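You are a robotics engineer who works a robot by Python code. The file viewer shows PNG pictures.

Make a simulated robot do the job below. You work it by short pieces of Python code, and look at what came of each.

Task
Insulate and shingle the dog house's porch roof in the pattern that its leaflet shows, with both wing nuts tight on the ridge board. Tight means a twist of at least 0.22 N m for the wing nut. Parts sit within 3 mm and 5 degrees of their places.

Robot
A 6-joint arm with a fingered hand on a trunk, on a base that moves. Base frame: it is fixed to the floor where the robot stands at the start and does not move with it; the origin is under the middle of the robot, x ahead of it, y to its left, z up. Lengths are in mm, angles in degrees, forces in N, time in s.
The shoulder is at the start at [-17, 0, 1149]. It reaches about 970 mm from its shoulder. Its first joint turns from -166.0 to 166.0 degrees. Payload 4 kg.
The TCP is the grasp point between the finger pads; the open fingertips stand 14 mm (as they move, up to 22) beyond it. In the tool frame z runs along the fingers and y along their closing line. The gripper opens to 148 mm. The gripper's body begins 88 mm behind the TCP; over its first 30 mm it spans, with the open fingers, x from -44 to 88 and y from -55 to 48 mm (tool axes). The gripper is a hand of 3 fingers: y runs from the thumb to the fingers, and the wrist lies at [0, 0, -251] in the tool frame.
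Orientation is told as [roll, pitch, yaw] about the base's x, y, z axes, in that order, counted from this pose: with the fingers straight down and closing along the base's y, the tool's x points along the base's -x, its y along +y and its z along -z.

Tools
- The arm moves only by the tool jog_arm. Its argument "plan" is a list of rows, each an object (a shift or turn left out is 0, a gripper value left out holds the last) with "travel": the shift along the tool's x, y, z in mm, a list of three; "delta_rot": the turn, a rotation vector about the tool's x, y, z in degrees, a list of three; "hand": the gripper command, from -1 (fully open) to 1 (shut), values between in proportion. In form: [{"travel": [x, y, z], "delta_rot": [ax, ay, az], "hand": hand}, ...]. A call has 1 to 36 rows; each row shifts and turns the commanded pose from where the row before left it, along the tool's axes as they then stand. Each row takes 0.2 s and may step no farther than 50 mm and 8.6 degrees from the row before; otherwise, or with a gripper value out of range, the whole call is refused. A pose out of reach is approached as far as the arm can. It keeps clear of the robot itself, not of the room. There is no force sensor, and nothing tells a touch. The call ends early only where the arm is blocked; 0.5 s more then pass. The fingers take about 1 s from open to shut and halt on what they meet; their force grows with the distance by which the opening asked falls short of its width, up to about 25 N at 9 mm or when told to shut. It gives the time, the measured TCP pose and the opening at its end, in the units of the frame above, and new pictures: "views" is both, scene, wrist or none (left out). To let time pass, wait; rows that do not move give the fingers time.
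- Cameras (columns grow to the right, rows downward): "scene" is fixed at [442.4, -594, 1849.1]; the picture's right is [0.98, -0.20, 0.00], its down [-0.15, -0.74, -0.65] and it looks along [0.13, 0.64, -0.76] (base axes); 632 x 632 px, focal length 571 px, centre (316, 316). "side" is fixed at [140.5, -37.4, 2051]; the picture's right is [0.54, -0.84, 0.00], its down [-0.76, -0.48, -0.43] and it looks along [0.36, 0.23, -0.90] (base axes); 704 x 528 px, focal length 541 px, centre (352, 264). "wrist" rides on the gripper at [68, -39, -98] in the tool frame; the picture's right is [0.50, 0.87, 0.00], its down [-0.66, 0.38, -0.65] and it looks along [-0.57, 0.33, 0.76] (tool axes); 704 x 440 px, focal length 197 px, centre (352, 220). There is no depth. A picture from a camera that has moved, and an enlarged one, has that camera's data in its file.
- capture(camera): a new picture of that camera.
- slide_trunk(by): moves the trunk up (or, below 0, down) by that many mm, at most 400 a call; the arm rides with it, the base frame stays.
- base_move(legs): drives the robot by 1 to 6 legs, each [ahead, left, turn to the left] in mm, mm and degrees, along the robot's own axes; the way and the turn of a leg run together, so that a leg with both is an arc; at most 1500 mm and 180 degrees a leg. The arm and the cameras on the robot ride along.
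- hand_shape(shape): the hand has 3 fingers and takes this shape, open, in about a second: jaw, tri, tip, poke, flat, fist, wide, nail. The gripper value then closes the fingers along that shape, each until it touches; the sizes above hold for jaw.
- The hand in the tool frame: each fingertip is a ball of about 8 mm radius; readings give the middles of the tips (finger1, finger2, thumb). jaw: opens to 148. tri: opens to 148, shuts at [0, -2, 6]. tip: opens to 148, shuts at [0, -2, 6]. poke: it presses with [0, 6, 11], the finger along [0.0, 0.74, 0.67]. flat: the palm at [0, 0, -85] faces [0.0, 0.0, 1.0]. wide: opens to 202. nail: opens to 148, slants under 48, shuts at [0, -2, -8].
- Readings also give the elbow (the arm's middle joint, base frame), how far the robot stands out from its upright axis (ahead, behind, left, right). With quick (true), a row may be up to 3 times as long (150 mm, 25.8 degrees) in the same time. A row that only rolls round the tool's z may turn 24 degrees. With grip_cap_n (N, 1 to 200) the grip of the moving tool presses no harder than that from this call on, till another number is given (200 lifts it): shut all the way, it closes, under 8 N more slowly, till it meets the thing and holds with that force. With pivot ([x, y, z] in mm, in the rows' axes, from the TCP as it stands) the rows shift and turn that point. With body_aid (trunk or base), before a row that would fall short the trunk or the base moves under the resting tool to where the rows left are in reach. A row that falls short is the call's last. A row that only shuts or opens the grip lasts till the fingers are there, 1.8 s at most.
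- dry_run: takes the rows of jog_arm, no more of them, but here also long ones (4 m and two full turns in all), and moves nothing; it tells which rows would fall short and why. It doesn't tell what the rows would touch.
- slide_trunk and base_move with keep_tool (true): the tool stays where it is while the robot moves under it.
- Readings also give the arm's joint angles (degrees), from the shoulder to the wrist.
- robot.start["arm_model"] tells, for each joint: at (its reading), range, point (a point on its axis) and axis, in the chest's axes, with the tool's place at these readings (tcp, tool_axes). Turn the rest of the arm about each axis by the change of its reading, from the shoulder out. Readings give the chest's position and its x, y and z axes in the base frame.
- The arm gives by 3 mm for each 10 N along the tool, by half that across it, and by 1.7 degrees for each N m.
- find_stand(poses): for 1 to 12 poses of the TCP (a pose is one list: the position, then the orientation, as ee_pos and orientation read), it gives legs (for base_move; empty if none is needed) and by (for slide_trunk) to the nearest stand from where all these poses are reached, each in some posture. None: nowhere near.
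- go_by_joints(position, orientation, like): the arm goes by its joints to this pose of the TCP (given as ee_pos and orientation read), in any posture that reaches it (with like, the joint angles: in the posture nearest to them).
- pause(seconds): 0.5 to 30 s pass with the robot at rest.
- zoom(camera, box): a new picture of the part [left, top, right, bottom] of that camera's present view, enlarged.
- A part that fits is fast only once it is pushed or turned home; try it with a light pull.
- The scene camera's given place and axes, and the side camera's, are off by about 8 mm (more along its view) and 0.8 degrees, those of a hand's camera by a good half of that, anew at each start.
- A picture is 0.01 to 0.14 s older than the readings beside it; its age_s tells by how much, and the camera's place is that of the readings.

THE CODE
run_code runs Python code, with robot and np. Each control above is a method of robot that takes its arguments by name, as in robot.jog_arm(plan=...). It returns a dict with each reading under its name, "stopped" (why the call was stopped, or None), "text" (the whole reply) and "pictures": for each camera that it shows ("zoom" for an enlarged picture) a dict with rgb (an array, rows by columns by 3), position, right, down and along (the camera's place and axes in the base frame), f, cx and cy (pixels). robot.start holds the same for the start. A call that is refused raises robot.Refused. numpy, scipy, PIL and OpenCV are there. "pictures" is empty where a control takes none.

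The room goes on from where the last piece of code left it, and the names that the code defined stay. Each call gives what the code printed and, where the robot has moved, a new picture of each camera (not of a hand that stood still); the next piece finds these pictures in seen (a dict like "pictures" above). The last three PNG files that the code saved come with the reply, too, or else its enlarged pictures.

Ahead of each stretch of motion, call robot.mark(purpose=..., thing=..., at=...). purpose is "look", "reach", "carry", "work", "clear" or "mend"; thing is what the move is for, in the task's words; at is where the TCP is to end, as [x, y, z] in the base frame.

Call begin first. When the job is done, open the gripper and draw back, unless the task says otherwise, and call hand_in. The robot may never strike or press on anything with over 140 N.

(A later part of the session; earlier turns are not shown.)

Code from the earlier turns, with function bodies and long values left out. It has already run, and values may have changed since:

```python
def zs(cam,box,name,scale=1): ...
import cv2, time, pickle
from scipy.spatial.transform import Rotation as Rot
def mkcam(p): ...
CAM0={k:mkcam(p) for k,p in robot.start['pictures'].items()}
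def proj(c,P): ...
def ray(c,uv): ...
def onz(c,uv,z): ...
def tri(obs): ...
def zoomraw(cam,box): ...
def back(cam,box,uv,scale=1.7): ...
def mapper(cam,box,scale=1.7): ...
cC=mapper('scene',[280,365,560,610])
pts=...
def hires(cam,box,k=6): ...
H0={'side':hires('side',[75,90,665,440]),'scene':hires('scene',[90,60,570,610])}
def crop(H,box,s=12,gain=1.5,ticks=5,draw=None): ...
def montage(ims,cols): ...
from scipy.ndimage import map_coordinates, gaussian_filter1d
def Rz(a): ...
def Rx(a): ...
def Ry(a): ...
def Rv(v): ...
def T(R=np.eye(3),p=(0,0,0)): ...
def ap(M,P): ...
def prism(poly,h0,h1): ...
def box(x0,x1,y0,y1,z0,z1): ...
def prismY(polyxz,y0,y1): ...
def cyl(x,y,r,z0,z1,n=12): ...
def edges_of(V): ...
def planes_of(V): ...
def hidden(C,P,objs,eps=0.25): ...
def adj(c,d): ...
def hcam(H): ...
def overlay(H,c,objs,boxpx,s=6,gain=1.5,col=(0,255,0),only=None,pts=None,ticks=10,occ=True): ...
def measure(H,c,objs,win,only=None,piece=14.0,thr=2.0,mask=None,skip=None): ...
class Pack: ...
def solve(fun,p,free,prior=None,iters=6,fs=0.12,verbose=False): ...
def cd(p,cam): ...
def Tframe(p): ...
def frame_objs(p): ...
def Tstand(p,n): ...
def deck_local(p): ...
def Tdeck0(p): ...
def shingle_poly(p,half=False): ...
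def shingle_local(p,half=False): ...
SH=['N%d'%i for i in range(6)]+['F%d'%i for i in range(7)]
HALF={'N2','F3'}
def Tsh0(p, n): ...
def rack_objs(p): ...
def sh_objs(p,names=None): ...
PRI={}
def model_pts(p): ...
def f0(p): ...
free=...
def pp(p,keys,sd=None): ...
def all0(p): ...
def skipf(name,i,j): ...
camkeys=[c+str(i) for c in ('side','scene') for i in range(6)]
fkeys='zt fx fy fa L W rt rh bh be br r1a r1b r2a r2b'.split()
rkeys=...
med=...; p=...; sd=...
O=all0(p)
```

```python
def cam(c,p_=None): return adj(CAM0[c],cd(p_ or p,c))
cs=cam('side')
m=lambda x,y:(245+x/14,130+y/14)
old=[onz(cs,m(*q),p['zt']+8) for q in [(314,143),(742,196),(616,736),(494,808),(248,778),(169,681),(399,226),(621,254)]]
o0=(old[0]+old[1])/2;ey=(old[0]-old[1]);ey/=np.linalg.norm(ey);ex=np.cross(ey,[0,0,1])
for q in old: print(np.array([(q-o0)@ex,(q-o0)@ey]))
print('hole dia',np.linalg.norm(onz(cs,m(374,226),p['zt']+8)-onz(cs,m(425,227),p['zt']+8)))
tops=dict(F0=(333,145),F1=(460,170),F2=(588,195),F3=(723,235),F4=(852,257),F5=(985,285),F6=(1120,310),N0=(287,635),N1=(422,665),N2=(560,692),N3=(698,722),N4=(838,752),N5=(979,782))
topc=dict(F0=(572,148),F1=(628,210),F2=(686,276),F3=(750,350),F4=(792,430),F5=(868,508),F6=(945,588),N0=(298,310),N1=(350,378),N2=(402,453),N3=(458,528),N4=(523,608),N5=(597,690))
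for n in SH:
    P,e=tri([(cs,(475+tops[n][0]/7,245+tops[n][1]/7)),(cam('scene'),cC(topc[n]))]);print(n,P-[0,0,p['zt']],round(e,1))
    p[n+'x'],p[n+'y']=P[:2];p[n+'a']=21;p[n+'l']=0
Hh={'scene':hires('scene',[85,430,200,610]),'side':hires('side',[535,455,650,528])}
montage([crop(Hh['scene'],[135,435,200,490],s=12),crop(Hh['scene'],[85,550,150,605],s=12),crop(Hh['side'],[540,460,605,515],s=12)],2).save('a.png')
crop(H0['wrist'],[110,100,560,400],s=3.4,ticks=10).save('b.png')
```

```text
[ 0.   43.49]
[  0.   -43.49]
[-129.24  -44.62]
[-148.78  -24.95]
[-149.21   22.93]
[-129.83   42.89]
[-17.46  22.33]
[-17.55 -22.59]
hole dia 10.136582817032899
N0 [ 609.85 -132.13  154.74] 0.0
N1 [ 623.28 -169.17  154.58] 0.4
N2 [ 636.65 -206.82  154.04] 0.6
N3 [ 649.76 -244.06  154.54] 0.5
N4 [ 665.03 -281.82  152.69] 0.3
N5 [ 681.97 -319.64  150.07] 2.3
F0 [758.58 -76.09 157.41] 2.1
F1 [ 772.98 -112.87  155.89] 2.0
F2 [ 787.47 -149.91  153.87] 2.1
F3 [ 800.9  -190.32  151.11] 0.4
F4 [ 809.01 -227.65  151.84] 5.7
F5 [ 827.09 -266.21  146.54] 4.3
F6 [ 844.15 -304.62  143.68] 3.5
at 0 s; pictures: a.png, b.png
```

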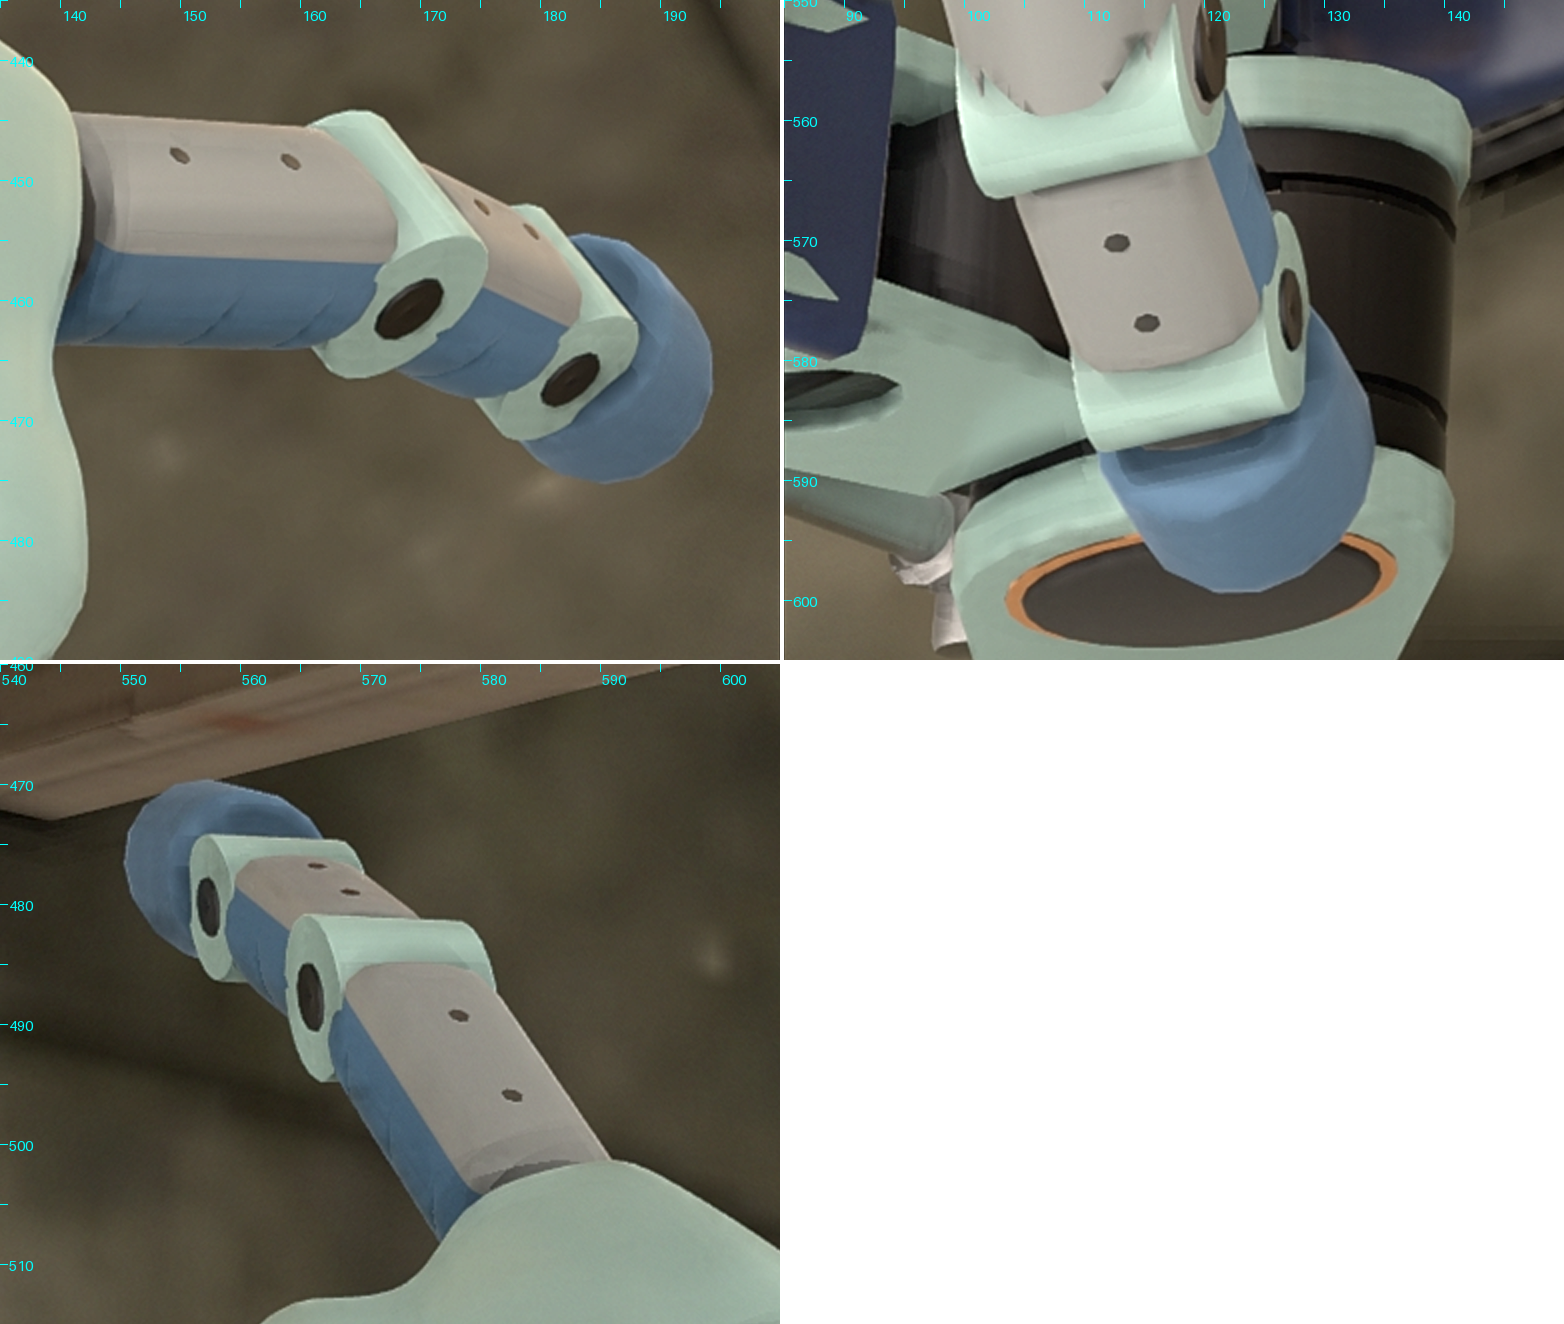

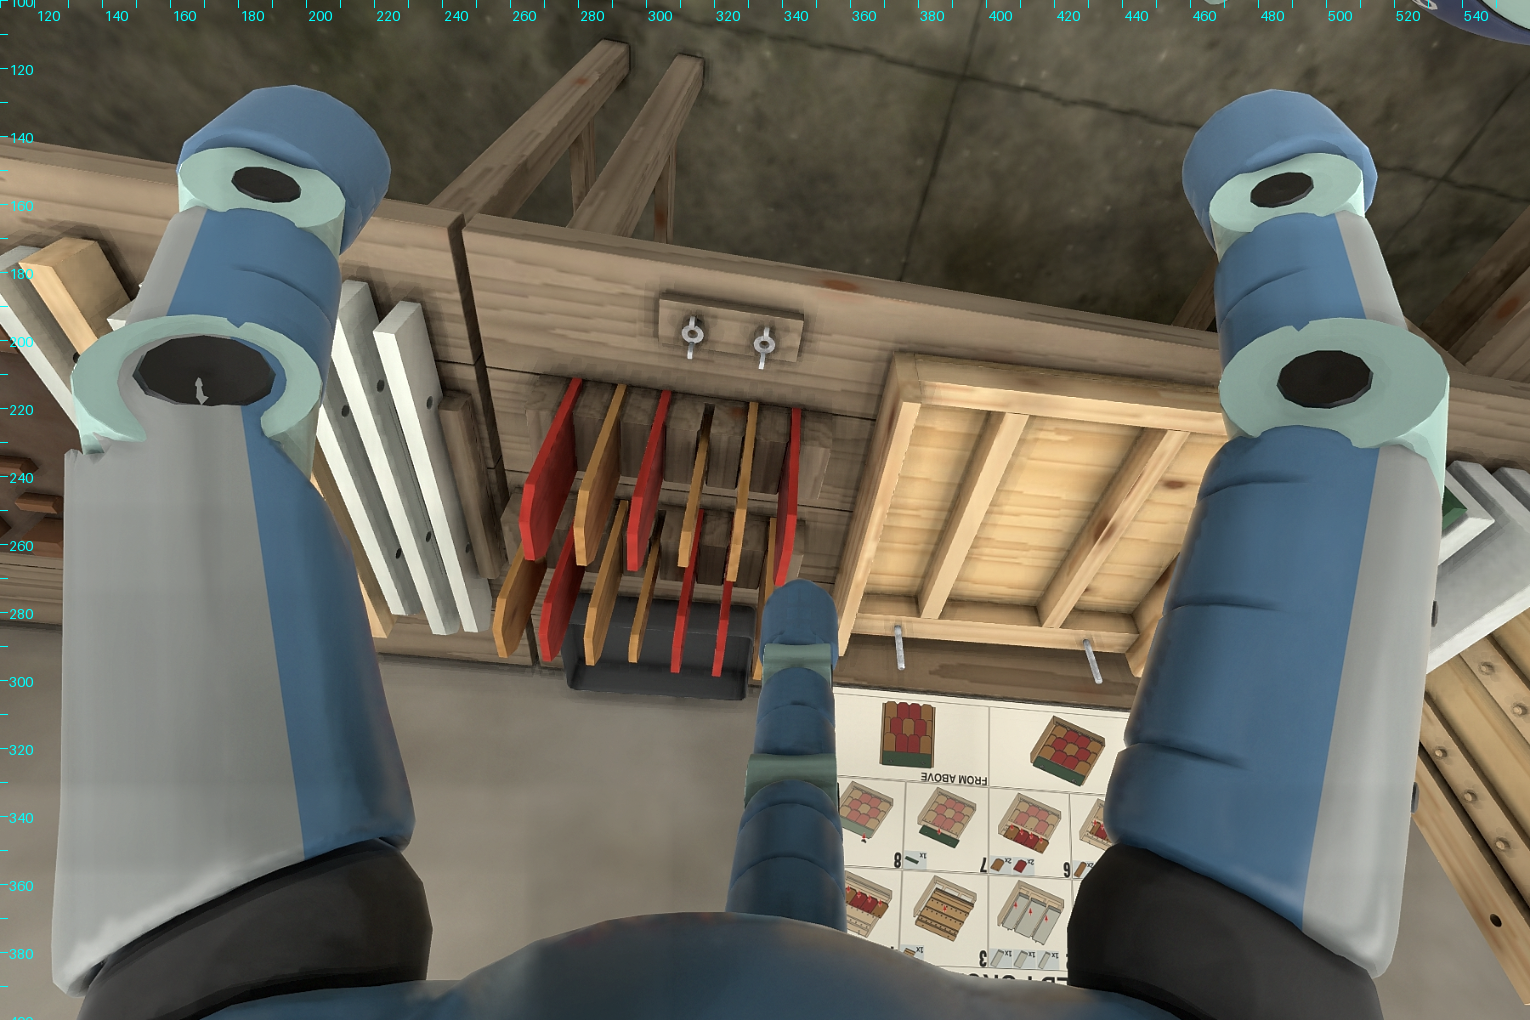

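```python
R0=np.diag([-1.,1,-1])
def ori2R(o): return Rot.from_euler('xyz',o,degrees=True).as_matrix()@R0
def R2ori(R): return Rot.from_matrix(R@R0).as_euler('xyz',degrees=True)
def Ttool(r): return T(ori2R(r['orientation']),r['ee_pos'])
S0=robot.start;Tt=Ttool(S0)
print(S0['ee_pos'],S0['orientation'],S0['fingertips'])
cw=CAM0['wrist'];print('wrist cam in tool',ap(np.linalg.inv(Tt),cw['C']),cw['R']@Tt[:3,:3])
p.update(sw=43.5,sh=21,sc=20,sd=20,sch=10,sdh=10,sL=152,st=8,sra=20.5,srNx=p['N0x'],srNy=p['N0y'],srFx=p['F0x'],srFy=p['F0y'])
for r,n in (('N',6),('F',7)):
    for i in range(n):
        q=np.array([p['sr'+r+'x'],p['sr'+r+'y'],0])+Rz(20.2)@[0,-40*i,0];p['%s%dx'%(r,i)],p['%s%dy'%(r,i)]=q[:2];p['%s%da'%(r,i)]=20.2
skeys='sw sh sc sd sch sdh sL st'.split()+[n+k for n in SH for k in 'xyal']
for win in (2.0,1.5,1.0,0.6):
    O=sh_objs(p);PKs={c:Pack(measure(H0[c],cam(c),O,win,piece=10)) for c in ('side','scene')}
    def f1(p):
        O=sh_objs(p);return np.concatenate([PKs[c].res(cam(c,p),O) for c in PKs]),np.zeros(0)
    p,sd,med=solve(f1,p,skeys,{**{n+'a':(20.2,0.7) for n in SH},**{n+'l':(0,1.5) for n in SH}},iters=3,fs=0.06)
    print(win,med,len(f1(p)[0]))
pp(p,skeys)
O=sh_objs(p)
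montage([overlay(H0['side'],cam('side'),O,[475,245,645,400],s=5),overlay(H0['scene'],cam('scene'),O,[325,370,555,600],s=3.5)],2).save('a.png')
tips=ap(Tt,S0['fingertips'])
def circ(c,P,r):
    def dr(d,m):
        for Q in P:
            q=m(proj(c,Q));rr=np.linalg.norm(m(proj(c,Q+c['R'][0]*r))-q);d.ellipse([q[0]-rr,q[1]-rr,q[0]+rr,q[1]+rr],outline=(255,0,255))
    return dr
montage([crop(Hh['scene'],[135,435,200,490],s=8,draw=circ(cam('scene'),tips,8)),crop(Hh['scene'],[85,550,150,605],s=8,draw=circ(cam('scene'),tips,8)),crop(Hh['side'],[540,460,605,515],s=8,draw=circ(cam('side'),tips,8)),
 crop(H0['wrist'],[120,110,250,220],s=4,draw=circ(cw,tips,8)),crop(H0['wrist'],[300,255,386,328],s=6,draw=circ(cw,tips,8)),crop(H0['wrist'],[420,110,550,220],s=4,draw=circ(cw,tips,8))],3).save('b.png')
```

```text
[277.4, -302.8, 1208.6] [0.0, -0.1, 0.0] [[71.3, 41.0, 5.6], [-70.9, 41.1, 5.6], [0.6, -81.9, 5.9]]
wrist cam in tool [ 68.93 -38.8  -94.62] [[ 0.5   0.87 -0.  ]
 [-0.66  0.38 -0.65]
 [-0.56  0.33  0.76]]
2.0 0.0353543151389777 1473
1.5 0.03170006585889768 1532
1.0 0.031014315743564985 1533
0.6 0.03224895316204881 1533
sw=43.70, sh=21.17, sc=19.56, sd=19.82, sch=9.57, sdh=9.85, sL=149.48, st=7.89, N0x=611.71, N0y=-131.96, N0a=20.15, N0l=0.07, N1x=625.58, N1y=-169.60, N1a=20.14, N1l=0.06, N2x=639.38, N2y=-207.25, N2a=20.13, N2l=0.08, N3x=653.12, N3y=-244.94, N3a=20.18, N3l=0.05, N4x=666.98, N4y=-282.52, N4a=20.17, N4l=0.09, N5x=680.73, N5y=-320.20, N5a=20.10, N5l=0.07, F0x=762.41, F0y=-76.65, F0a=20.16, F0l=0.10, F1x=776.09, F1y=-114.42, F1a=20.17, F1l=0.07, F2x=789.83, F2y=-152.00, F2a=20.11, F2l=0.10, F3x=803.76, F3y=-189.66, F3a=20.17, F3l=0.08, F4x=817.57, F4y=-227.24, F4a=20.19, F4l=0.11, F5x=831.30, F5y=-264.98, F5a=20.17, F5l=0.07, F6x=845.22, F6y=-302.66, F6a=20.10,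 F6l=0.05
at 0 s; pictures: a.png, b.png
```

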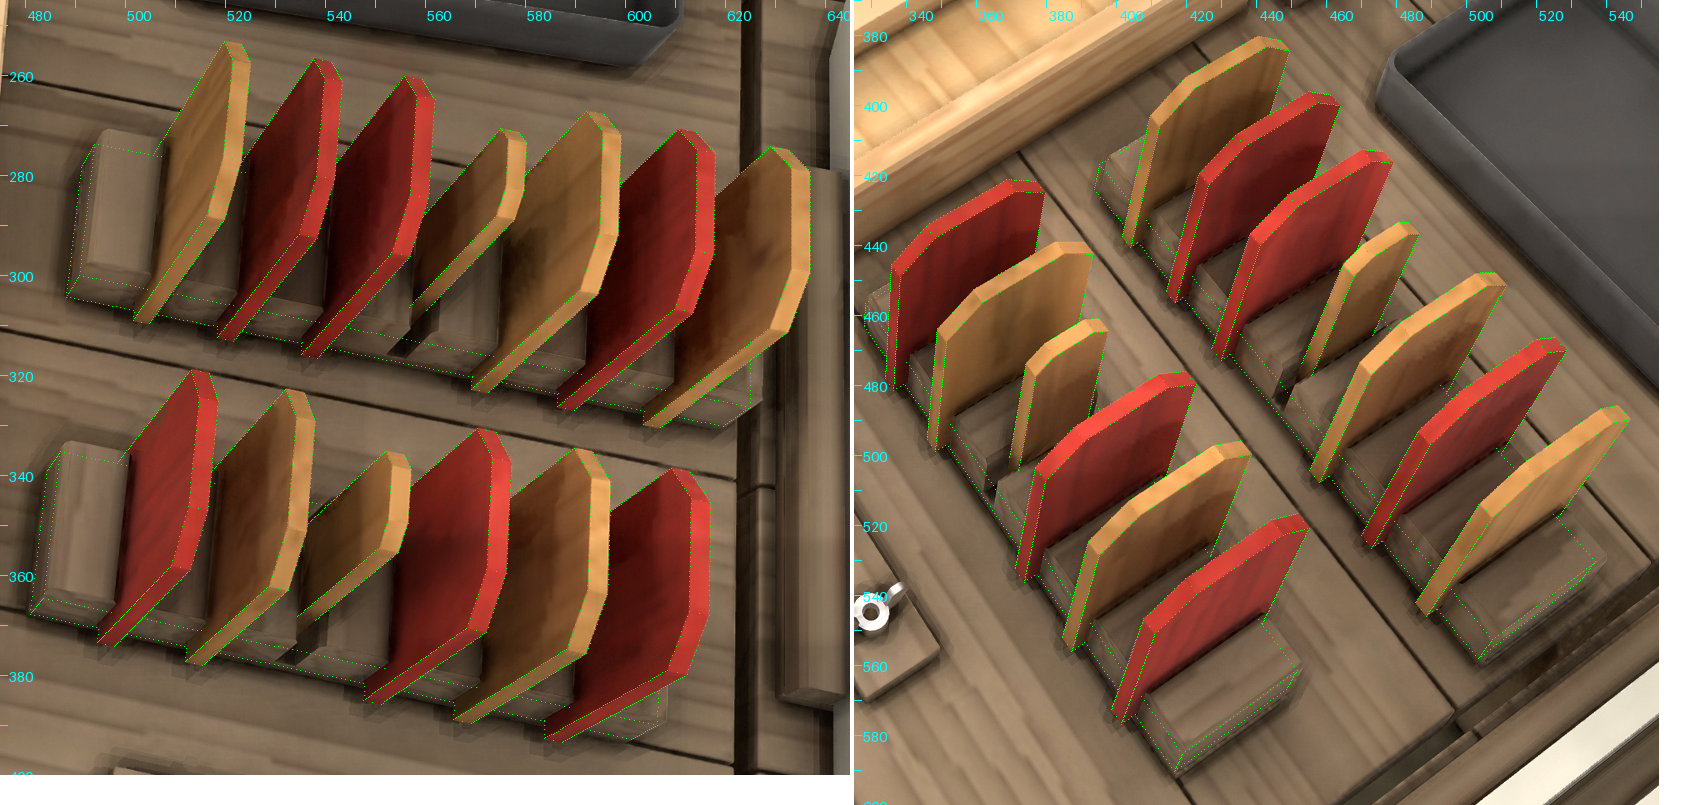

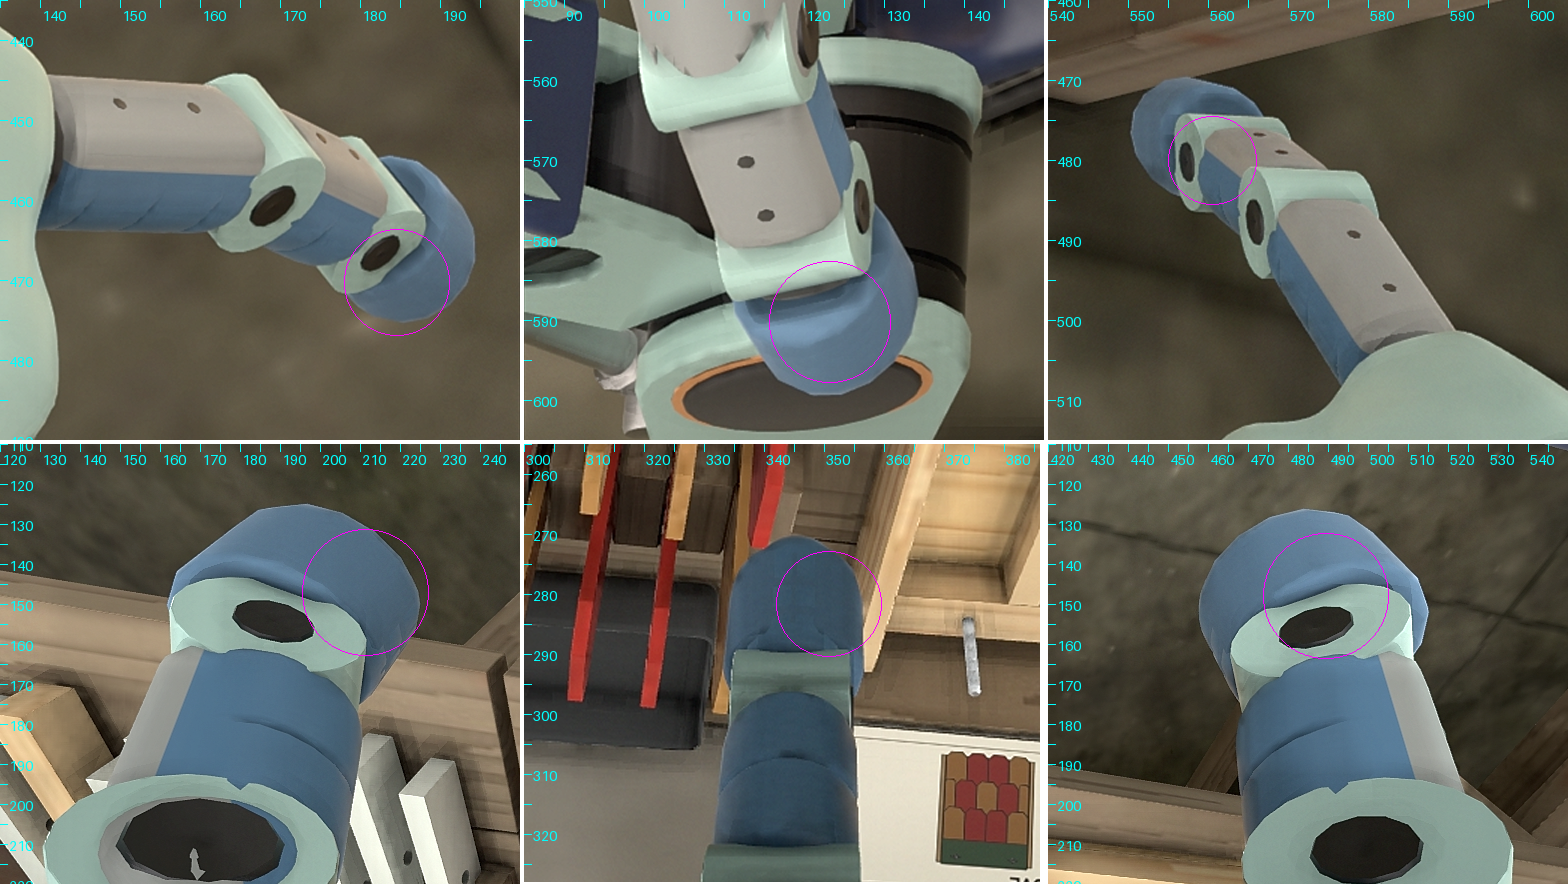

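```python
O=frame_objs(p)
montage([overlay(H0['side'],cam('side'),O,[278,335,358,390],s=10),overlay(H0['side'],cam('side'),O,[400,355,480,410],s=10),overlay(H0['side'],cam('side'),O,[305,200,385,255],s=10),overlay(H0['side'],cam('side'),O,[405,215,485,270],s=10)],2).save('a.png')
montage([overlay(H0['scene'],cam('scene'),O,[178,305,258,385],s=9),overlay(H0['scene'],cam('scene'),O,[245,395,325,475],s=9),overlay(H0['scene'],cam('scene'),O,[295,240,375,320],s=9),overlay(H0['scene'],cam('scene'),O,[368,315,448,395],s=9)],2).save('b.png')
```

```text
at 0 s; pictures: a.png, b.png
```

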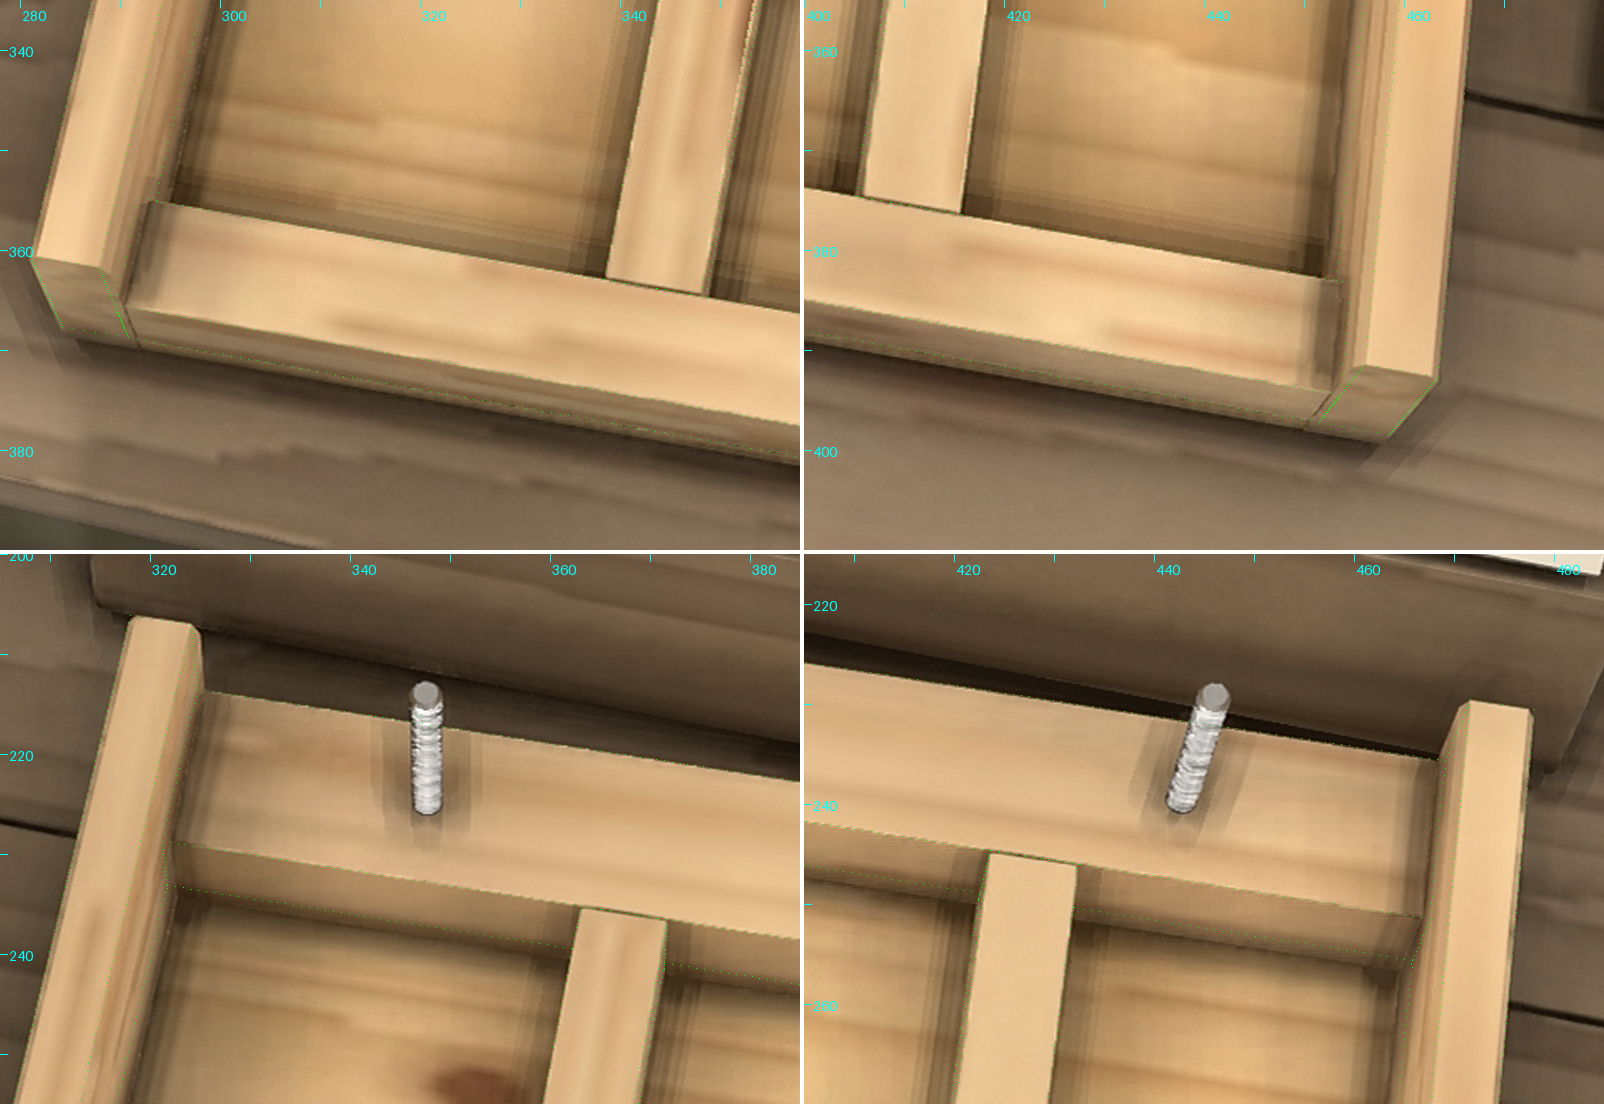

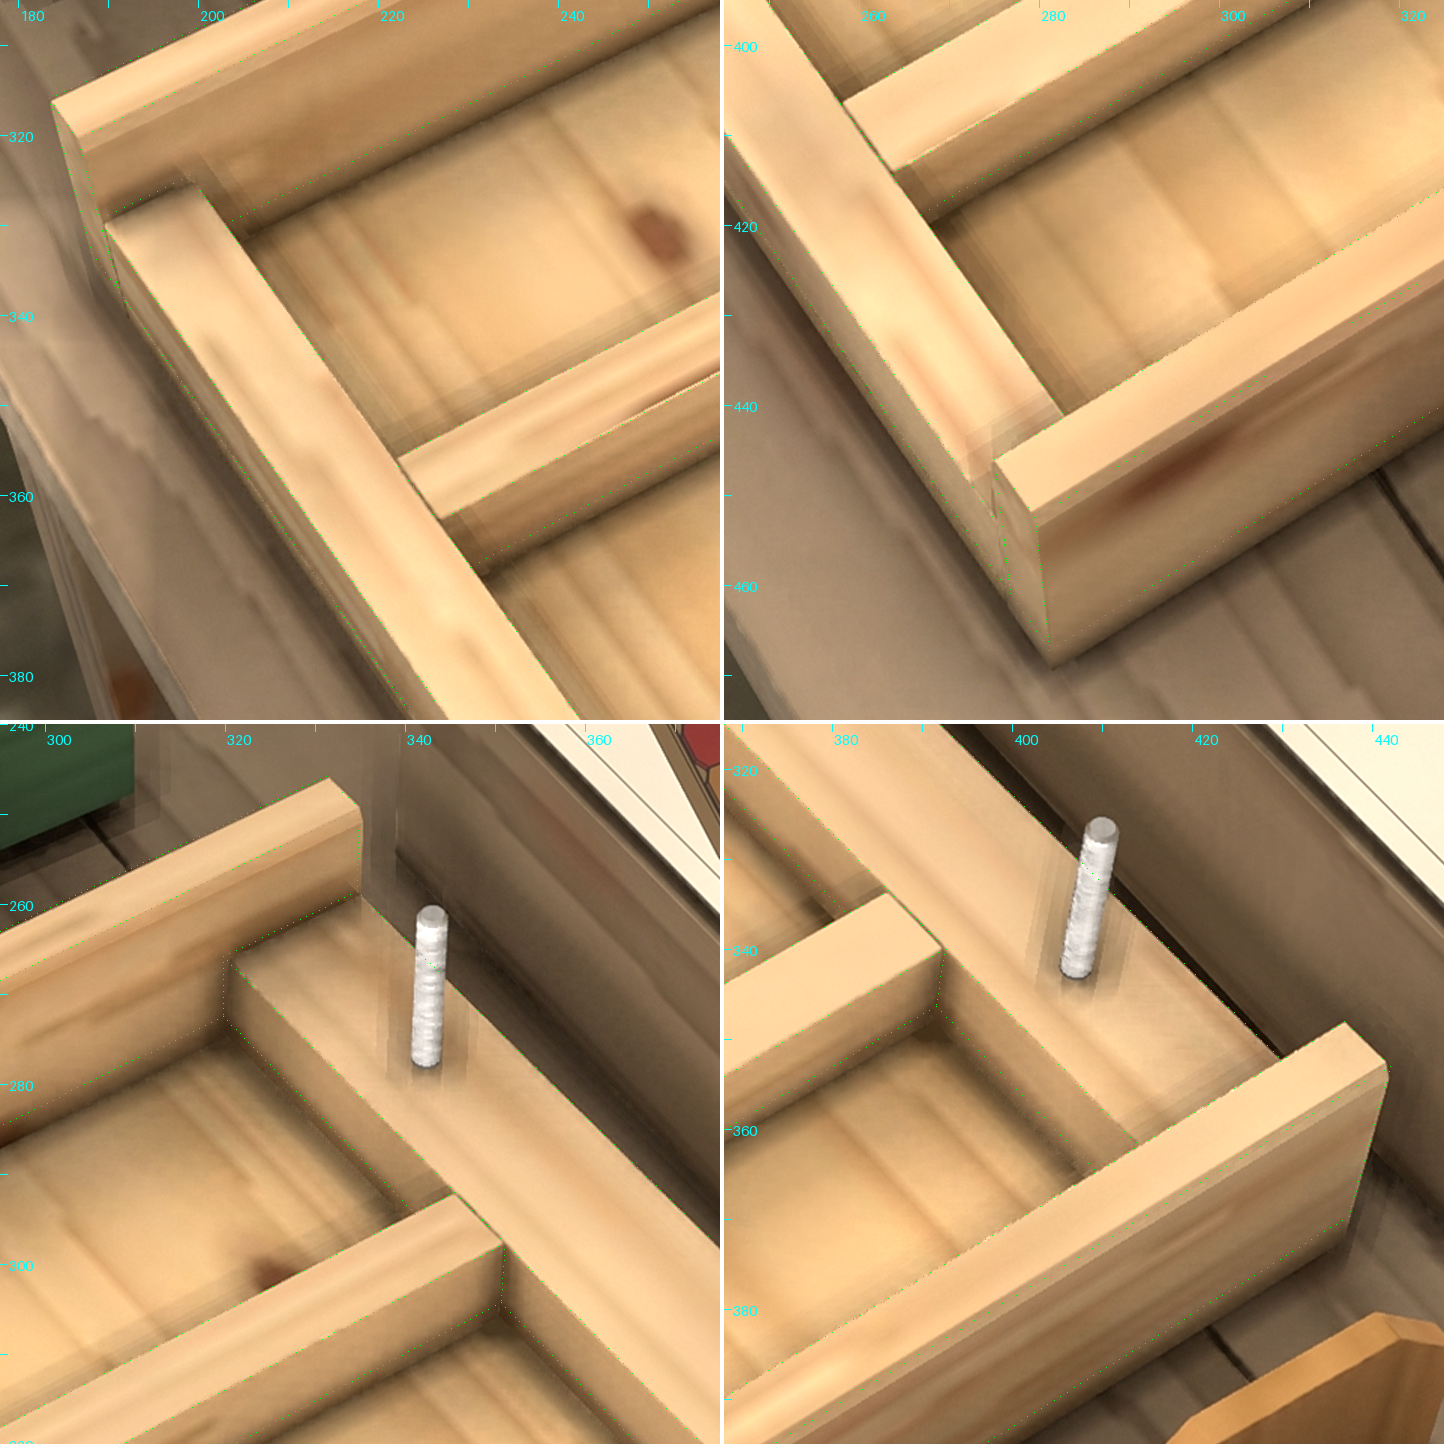

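```python
def prismX(polyyz,x0,x1):
    V=prism(polyyz,x0,x1);return V[:,[2,0,1]]
def frame_local(p):
    L,W,Wo,rh,bh,z0,ch=p['L'],p['W'],p['Wo'],p['rh'],p['bh'],-p['ft'],p['ch']
    pr=[(W,z0),(Wo,z0),(Wo,rh-ch),(Wo-p['cw'],rh),(W+p['cw'],rh),(W,rh-ch)]
    o={'railL':prismX(pr,0,L),'railR':prismX([(-y,z) for y,z in pr],0,L),
       'beamE':box(0,p['be'],-W,W,z0,bh),'beamR':box(p['br'],L,-W,W,z0,bh),
       'raf1':box(p['be'],p['br'],p['r1a'],p['r1b'],z0,bh),'raf2':box(p['be'],p['br'],p['r2a'],p['r2b'],z0,bh),
       '_floor':box(1,L-1,-W,W,z0,p['fh'])}
    return o
def frame_objs(p):
    M=Tframe(p);return {k:ap(M,v) for k,v in frame_local(p).items()}
p.update(W=183.5,Wo=200.8,ft=7.5,ch=4,cw=1.5,fh=-1,Al=0,Bl=0,Cl=0,Gl=0,dbh0=18,dbh1=15.3,dt=8.2)
def skipf(name,i,j): return (name.startswith(('raf','beamR')) and (i<4 or j<4))
def rack_objs(p):
    o={}
    for n in 'ABC': o['foam'+n]=ap(Tstand(p,n),box(0,p['FL'],-p['Ft']/2,p['Ft']/2,0,p['Fw'+n]))
    o['ridge']=ap(Tstand(p,'G'),box(0,p['GL'],-p['Gt']/2,p['Gt']/2,0,p['Gw']))
    for k,v in deck_local(p).items():o[k]=ap(Tdeck0(p),v)
    o['_rk']=ap(Tstand(p,'G'),box(68,295,-32,230,-8,31))
    return o
def all0(p): return {**frame_objs(p),**rack_objs(p),**sh_objs(p)}
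# finger joint caps, tool frame
AZ={'f1':30,'f2':150,'th':270}
def cap(p,f,j,sg):
    a=np.radians(AZ[f]);er=np.array([np.cos(a),np.sin(a),0]);et=np.array([-np.sin(a),np.cos(a),0])
    return er*p[j+'r']+et*sg*p[j+'w']+np.array([0,0,p[j+'z']])
p.update(dipr=80,dipz=-18,dipw=10,pipr=75,pipz=-50,pipw=11)
capobs=[('wrist','f1','dip',-1,(487.0,155.8)),('wrist','f1','pip',-1,(499.8,211.5)),('wrist','th','dip',1,(188.2,154.2)),('wrist','th','pip',1,(170,209)),
 ('scene','f2','dip',1,(182.6,466.6)),('scene','f2','pip',1,(169.2,460.8)),('side','f2','dip',-1,(557.3,480.1)),('side','f2','pip',-1,(565.9,487.7)),('scene','th','dip',-1,(127.2,575.8))]
def wmask0(uv):
    x,y=uv[:,0],uv[:,1]
    return bool((((x<235)&(y>120))|((x>432)&(x<545)&(y>120))|((x>318)&(x<360)&(y>268))|(y>365)).any())
fkeys='zt fx fy fa L W Wo ft ch cw rh bh be br r1a r1b r2a r2b'.split()
rkeys='FL Ft FwA FwB FwC Ax Ay Aa Bx By Ba Cx Cy Ca GL Gt Gw Gx Gy Ga Dx Dy Da Dl dW dL dt dr drh de0 de1 deh0 deh1 di db0 dbp dbw dbh0 dbh1'.split()
skeys='sw sh sc sd sch sdh sL st'.split()+[n+k for n in SH for k in 'xya']
for n in SH:p[n+'l']=0
camkeys=[c+str(i) for c in ('side','scene','wrist') for i in range(6)]
jkeys='dipr dipz dipw pipr pipz pipw'.split()
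def capres(p): return np.concatenate([(proj(cam(c,p),ap(Tt,cap(p,f,j,sg)))-uv)/(0.8 if c=='wrist' else 0.3) for c,f,j,sg,uv in capobs])
# wrist camera first, by points
wp=[((310,197.8),(512+0,0))]
wobs={'studRtop':(375,296),'studLtop':(433.3,300),'railR_near_out':(371,221.5)}
Ff=Tframe(p)
for nm,uvs in dict(studL=((346.6,213.9),(343.1,261.2),(346.7,224.5),(342.4,276.7)),studR=((446.2,229.3),(410.1,326.6),(442.7,239.6),(407.1,342.0))).items():
    print(nm,ap(np.linalg.inv(Ff),tri([(cam('side'),uvs[0]),(cam('scene'),uvs[1])])[0]),ap(np.linalg.inv(Ff),tri([(cam('side'),uvs[2]),(cam('scene'),uvs[3])])[0]))
overlay(H0['wrist'],cam('wrist'),all0(p),[240,170,704,400],s=3.4).save('a.png')
```

```text
studL [380.1  123.1   80.69] [380.39 123.52  27.95]
studR [ 377.54 -120.72   84.26] [ 378.11 -120.24   30.22]
at 0 s; pictures: a.png
```

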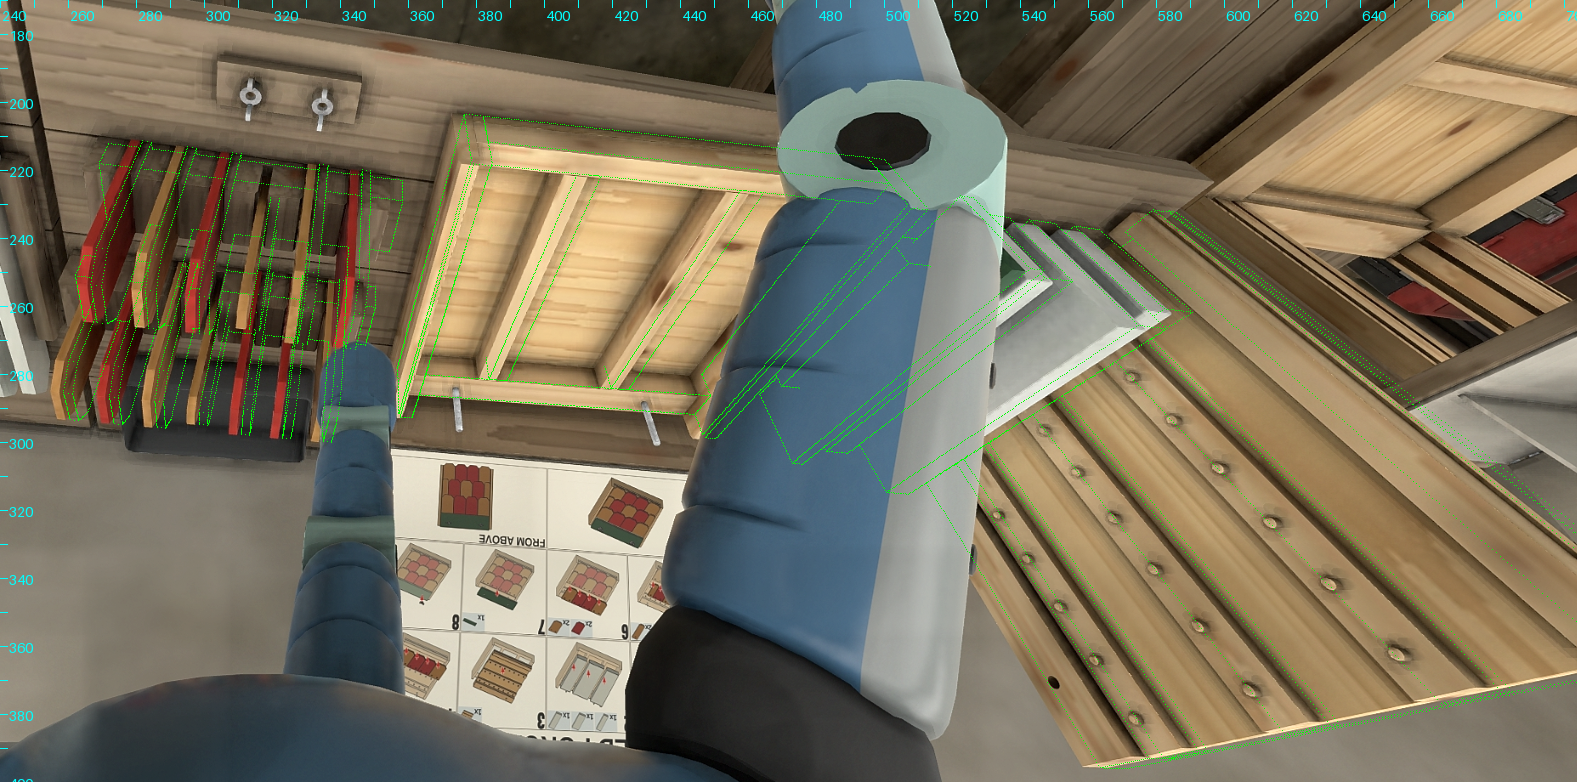

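```python
p['wrist4']=0.7
studobs=[('side',1,1,(347.6,213.9)),('scene',1,1,(343.0,261.2)),('side',1,0,(347.7,224.5)),('scene',1,0,(342.4,276.7)),
 ('side',-1,1,(446.1,229.3)),('scene',-1,1,(410.0,326.6)),('side',-1,0,(442.7,239.6)),('scene',-1,0,(407.1,342.0))]
def studres(p): 
    F=Tframe(p);return np.concatenate([(proj(cam(c,p),ap(F,(p['su'],s*p['sv'],p['sz'] if t else p['bh'])))-uv)/0.2 for c,s,t,uv in studobs])
allfree=camkeys+fkeys+rkeys+skeys+jkeys+['su','sv','sz']
t=time.time()
for win in (2.0,1.2,0.7,0.45):
    O=all0(p);PK={c:Pack(measure(H0[c],cam(c),O,(win if c!='wrist' else win*1.2),skip=skipf,mask=wmask0 if c=='wrist' else None,piece=14 if c!='wrist' else 22)) for c in ('side','scene','wrist')}
    def f1(p):
        O=all0(p);return np.concatenate([PK[c].res(cam(c,p),O) for c in PK]),np.r_[capres(p),studres(p)]
    p,sd,med=solve(f1,p,allfree,PRI,iters=2,fs=0.06)
    print(win,med,len(f1(p)[0]),time.time()-t)
pp(p,camkeys+fkeys+rkeys+skeys[:8]+jkeys+['su','sv','sz'],sd)
print(capres(p),studres(p))
overlay(H0['wrist'],cam('wrist'),all0(p),[240,170,704,400],s=3.4).save('a.png')
```

```text
2.0 0.03530627136819275 4201 19.26695466041565
1.2 0.03257444718640751 4246 38.557077169418335
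0.7 0.03126651289895883 4207 57.6012921333313
0.45 0.02993658623929931 4131 77.93467664718628
side0=1.07±2.02, side1=0.79±2.45, side2=-0.03±4.72, side3=-0.03±0.01, side4=-0.16±0.05, side5=-0.15±0.09, scene0=0.88±1.58, scene1=2.21±2.18, scene2=-2.66±4.08, scene3=-0.53±0.01, scene4=0.18±0.07, scene5=0.40±0.08, wrist0=4.31±0.20, wrist1=-0.23±2.28, wrist2=-1.87±2.42, wrist3=0.18±0.02, wrist4=0.22±0.07, wrist5=-0.17±0.08, zt=825.82±5.16, fx=399.26±1.08, fy=79.96±2.60, fa=22.51±0.10, L=401.64±2.72, W=182.67±1.24, Wo=200.93±1.36, ft=8.37±0.17, ch=4.04±0.08, cw=1.94±0.04, rh=61.24±0.43, bh=29.64±0.24, be=25.02±0.18, br=356.52±2.41, r1a=55.26±0.38, r1b=77.33±0.53, r2a=-97.41±0.66, r2b=-75.37±0.51, FL=328.26±2.22, Ft=29.15±0.20, FwA=102.73±0.72, FwB=127.46±0.88, FwC=82.34±0.59, Ax=274.18±1.49, Ay=518.04±5.55, Aa=20.05±0.11, Bx=292.31±1.40, By=468.04±5.21, Ba=20.06±0.11, Cx=310.84±1.33, Cy=418.27±4.88, Ca=20.05±0.11, GL=362.82±2.46, Gt=14.11±0.12, Gw=92.08±0.64, Gx=309.95±1.24, Gy=369.46±4.55, Ga=20.05±0.10, Dx=216.82±1.63, Dy=569.25±5.90, Da=20.00±0.10, Dl=0.03±0.02, dW=181.68±1.23, dL=401.48±2.72, dt=9.33±0.09, dr=349.22±2.36, drh=28.31±0.22, de0=2.77±0.05, de1=34.96±0.25, deh0=25.31±0.33, deh1=24.49±0.26, di=0.16±0.09, db0=99.33±0.67, dbp=105.45±0.71, dbw=35.63±0.26, dbh0=17.10±0.17, dbh1=16.82±0.17, sw=43.75±0.30, sh=21.20±0.15, sc=19.43±0.16, sd=20.08±0.18, sch=9.50±0.20, sdh=10.09±0.22, sL=150.45±1.03, st=7.91±0.06, dipr=78.72±0.56, dipz=-13.49±3.49, dipw=8.41±0.26, pipr=67.05±0.51, pipz=-44.91±3.42, pipw=8.71±0.45, su=379.07±2.57, sv=120.66±0.84, sz=83.66±0.73
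[ 0.97 -0.14 -0.76 -0.96  1.08 -0.12 -0.75  0.63  0.7  -0.07 -0.14 -0.04  0.2  -0.12  0.32  0.1  -0.42 -0.57] [-0.27  0.12  1.08  0.46  0.17  1.72  0.27  3.23  0.11 -1.08  1.45  0.54  0.25  0.03  0.75  1.34]
at 0 s; pictures: a.png
```

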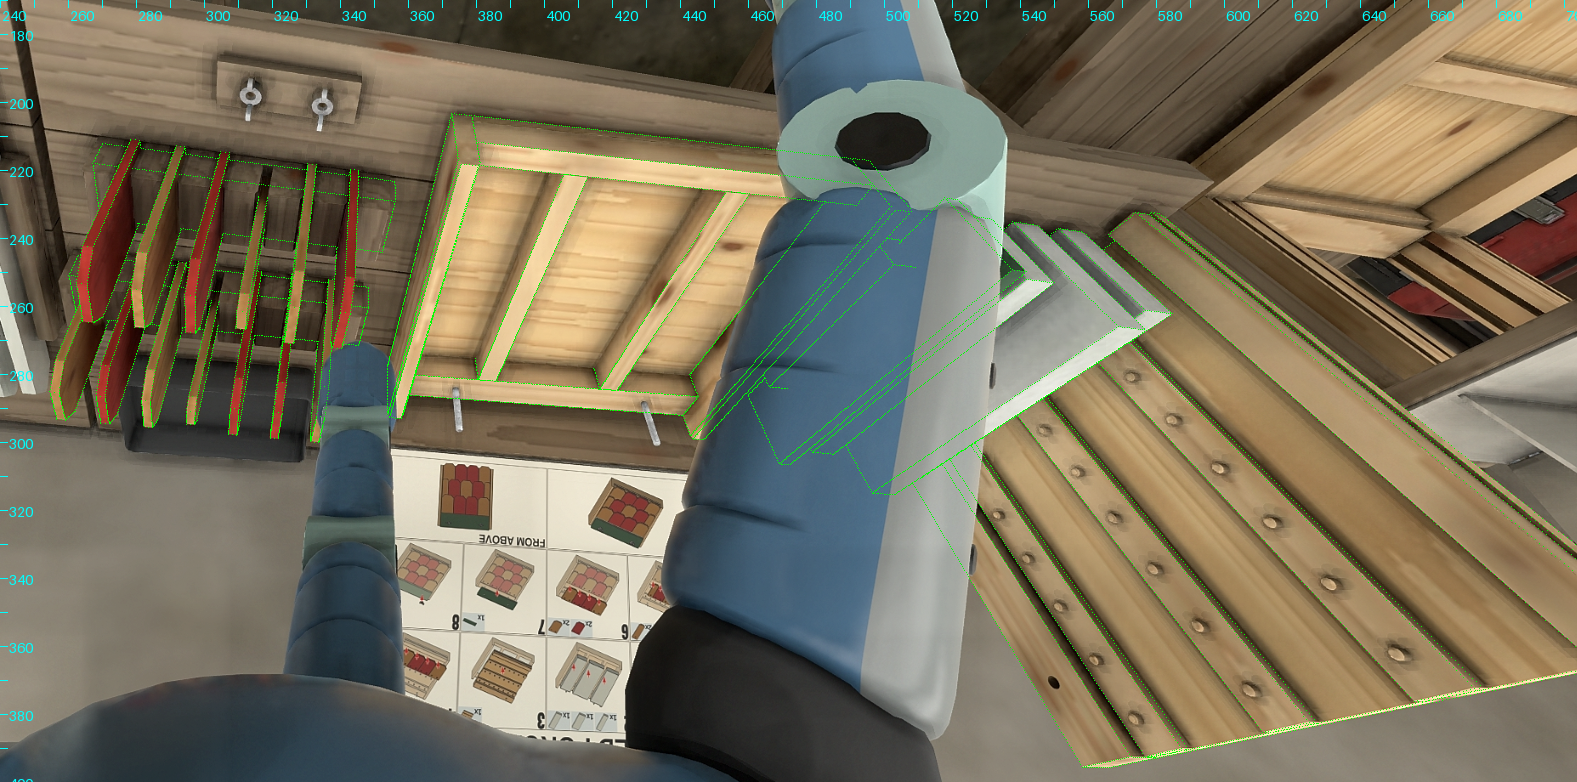

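```python
montage([crop(H0['scene'],[95,105,175,150],s=16),crop(H0['scene'],[180,70,275,120],s=14)],1).save('a.png')
Di=np.linalg.inv(Tdeck0(p))
a=lambda x,y:(80+x/10,170+y/10);b=lambda x,y:(125+x/11,92+y/11)
for nm,L in dict(sheet=[a(43,1025),a(91,1035),b(359,297),b(402,306)],eave=[a(99,1022),a(192,1041),a(253,879),a(174,863)],b0=[a(315,564),a(369,574),a(434,397),a(397,389)],b1=[b(98,959),b(154,969),b(219,790),b(180,784)],b2=[b(324,483),b(378,491),b(437,328),b(399,322)],rb=[b(361,296),b(504,323),b(604,109),b(462,84)]).items():
    print(nm,[tuple(np.round(ap(Di,onz(cam('side'),q,p['zt']+2*p['dW']))[[0,2]],1).tolist()) for q in L])
crop(H0['wrist'],[590,290,704,390],s=11).save('b.png')
```

```text
sheet [(0.1, 0.5), (0.2, 9.6), (349.2, 0.1), (349.0, 8.6)]
eave [(2.8, 9.9), (3.0, 27.3), (34.7, 24.8), (34.6, 9.8)]
b0 [(96.8, 9.7), (97.0, 20.1), (134.7, 16.8), (134.8, 9.5)]
b1 [(202.4, 9.7), (202.5, 19.9), (240.3, 16.7), (240.0, 9.5)]
b2 [(307.7, 9.7), (308.1, 19.9), (345.5, 16.8), (345.3, 9.5)]
rb [(349.5, 0.4), (349.3, 28.3), (401.2, 28.4), (401.1, 0.3)]
at 0 s; pictures: a.png, b.png
```

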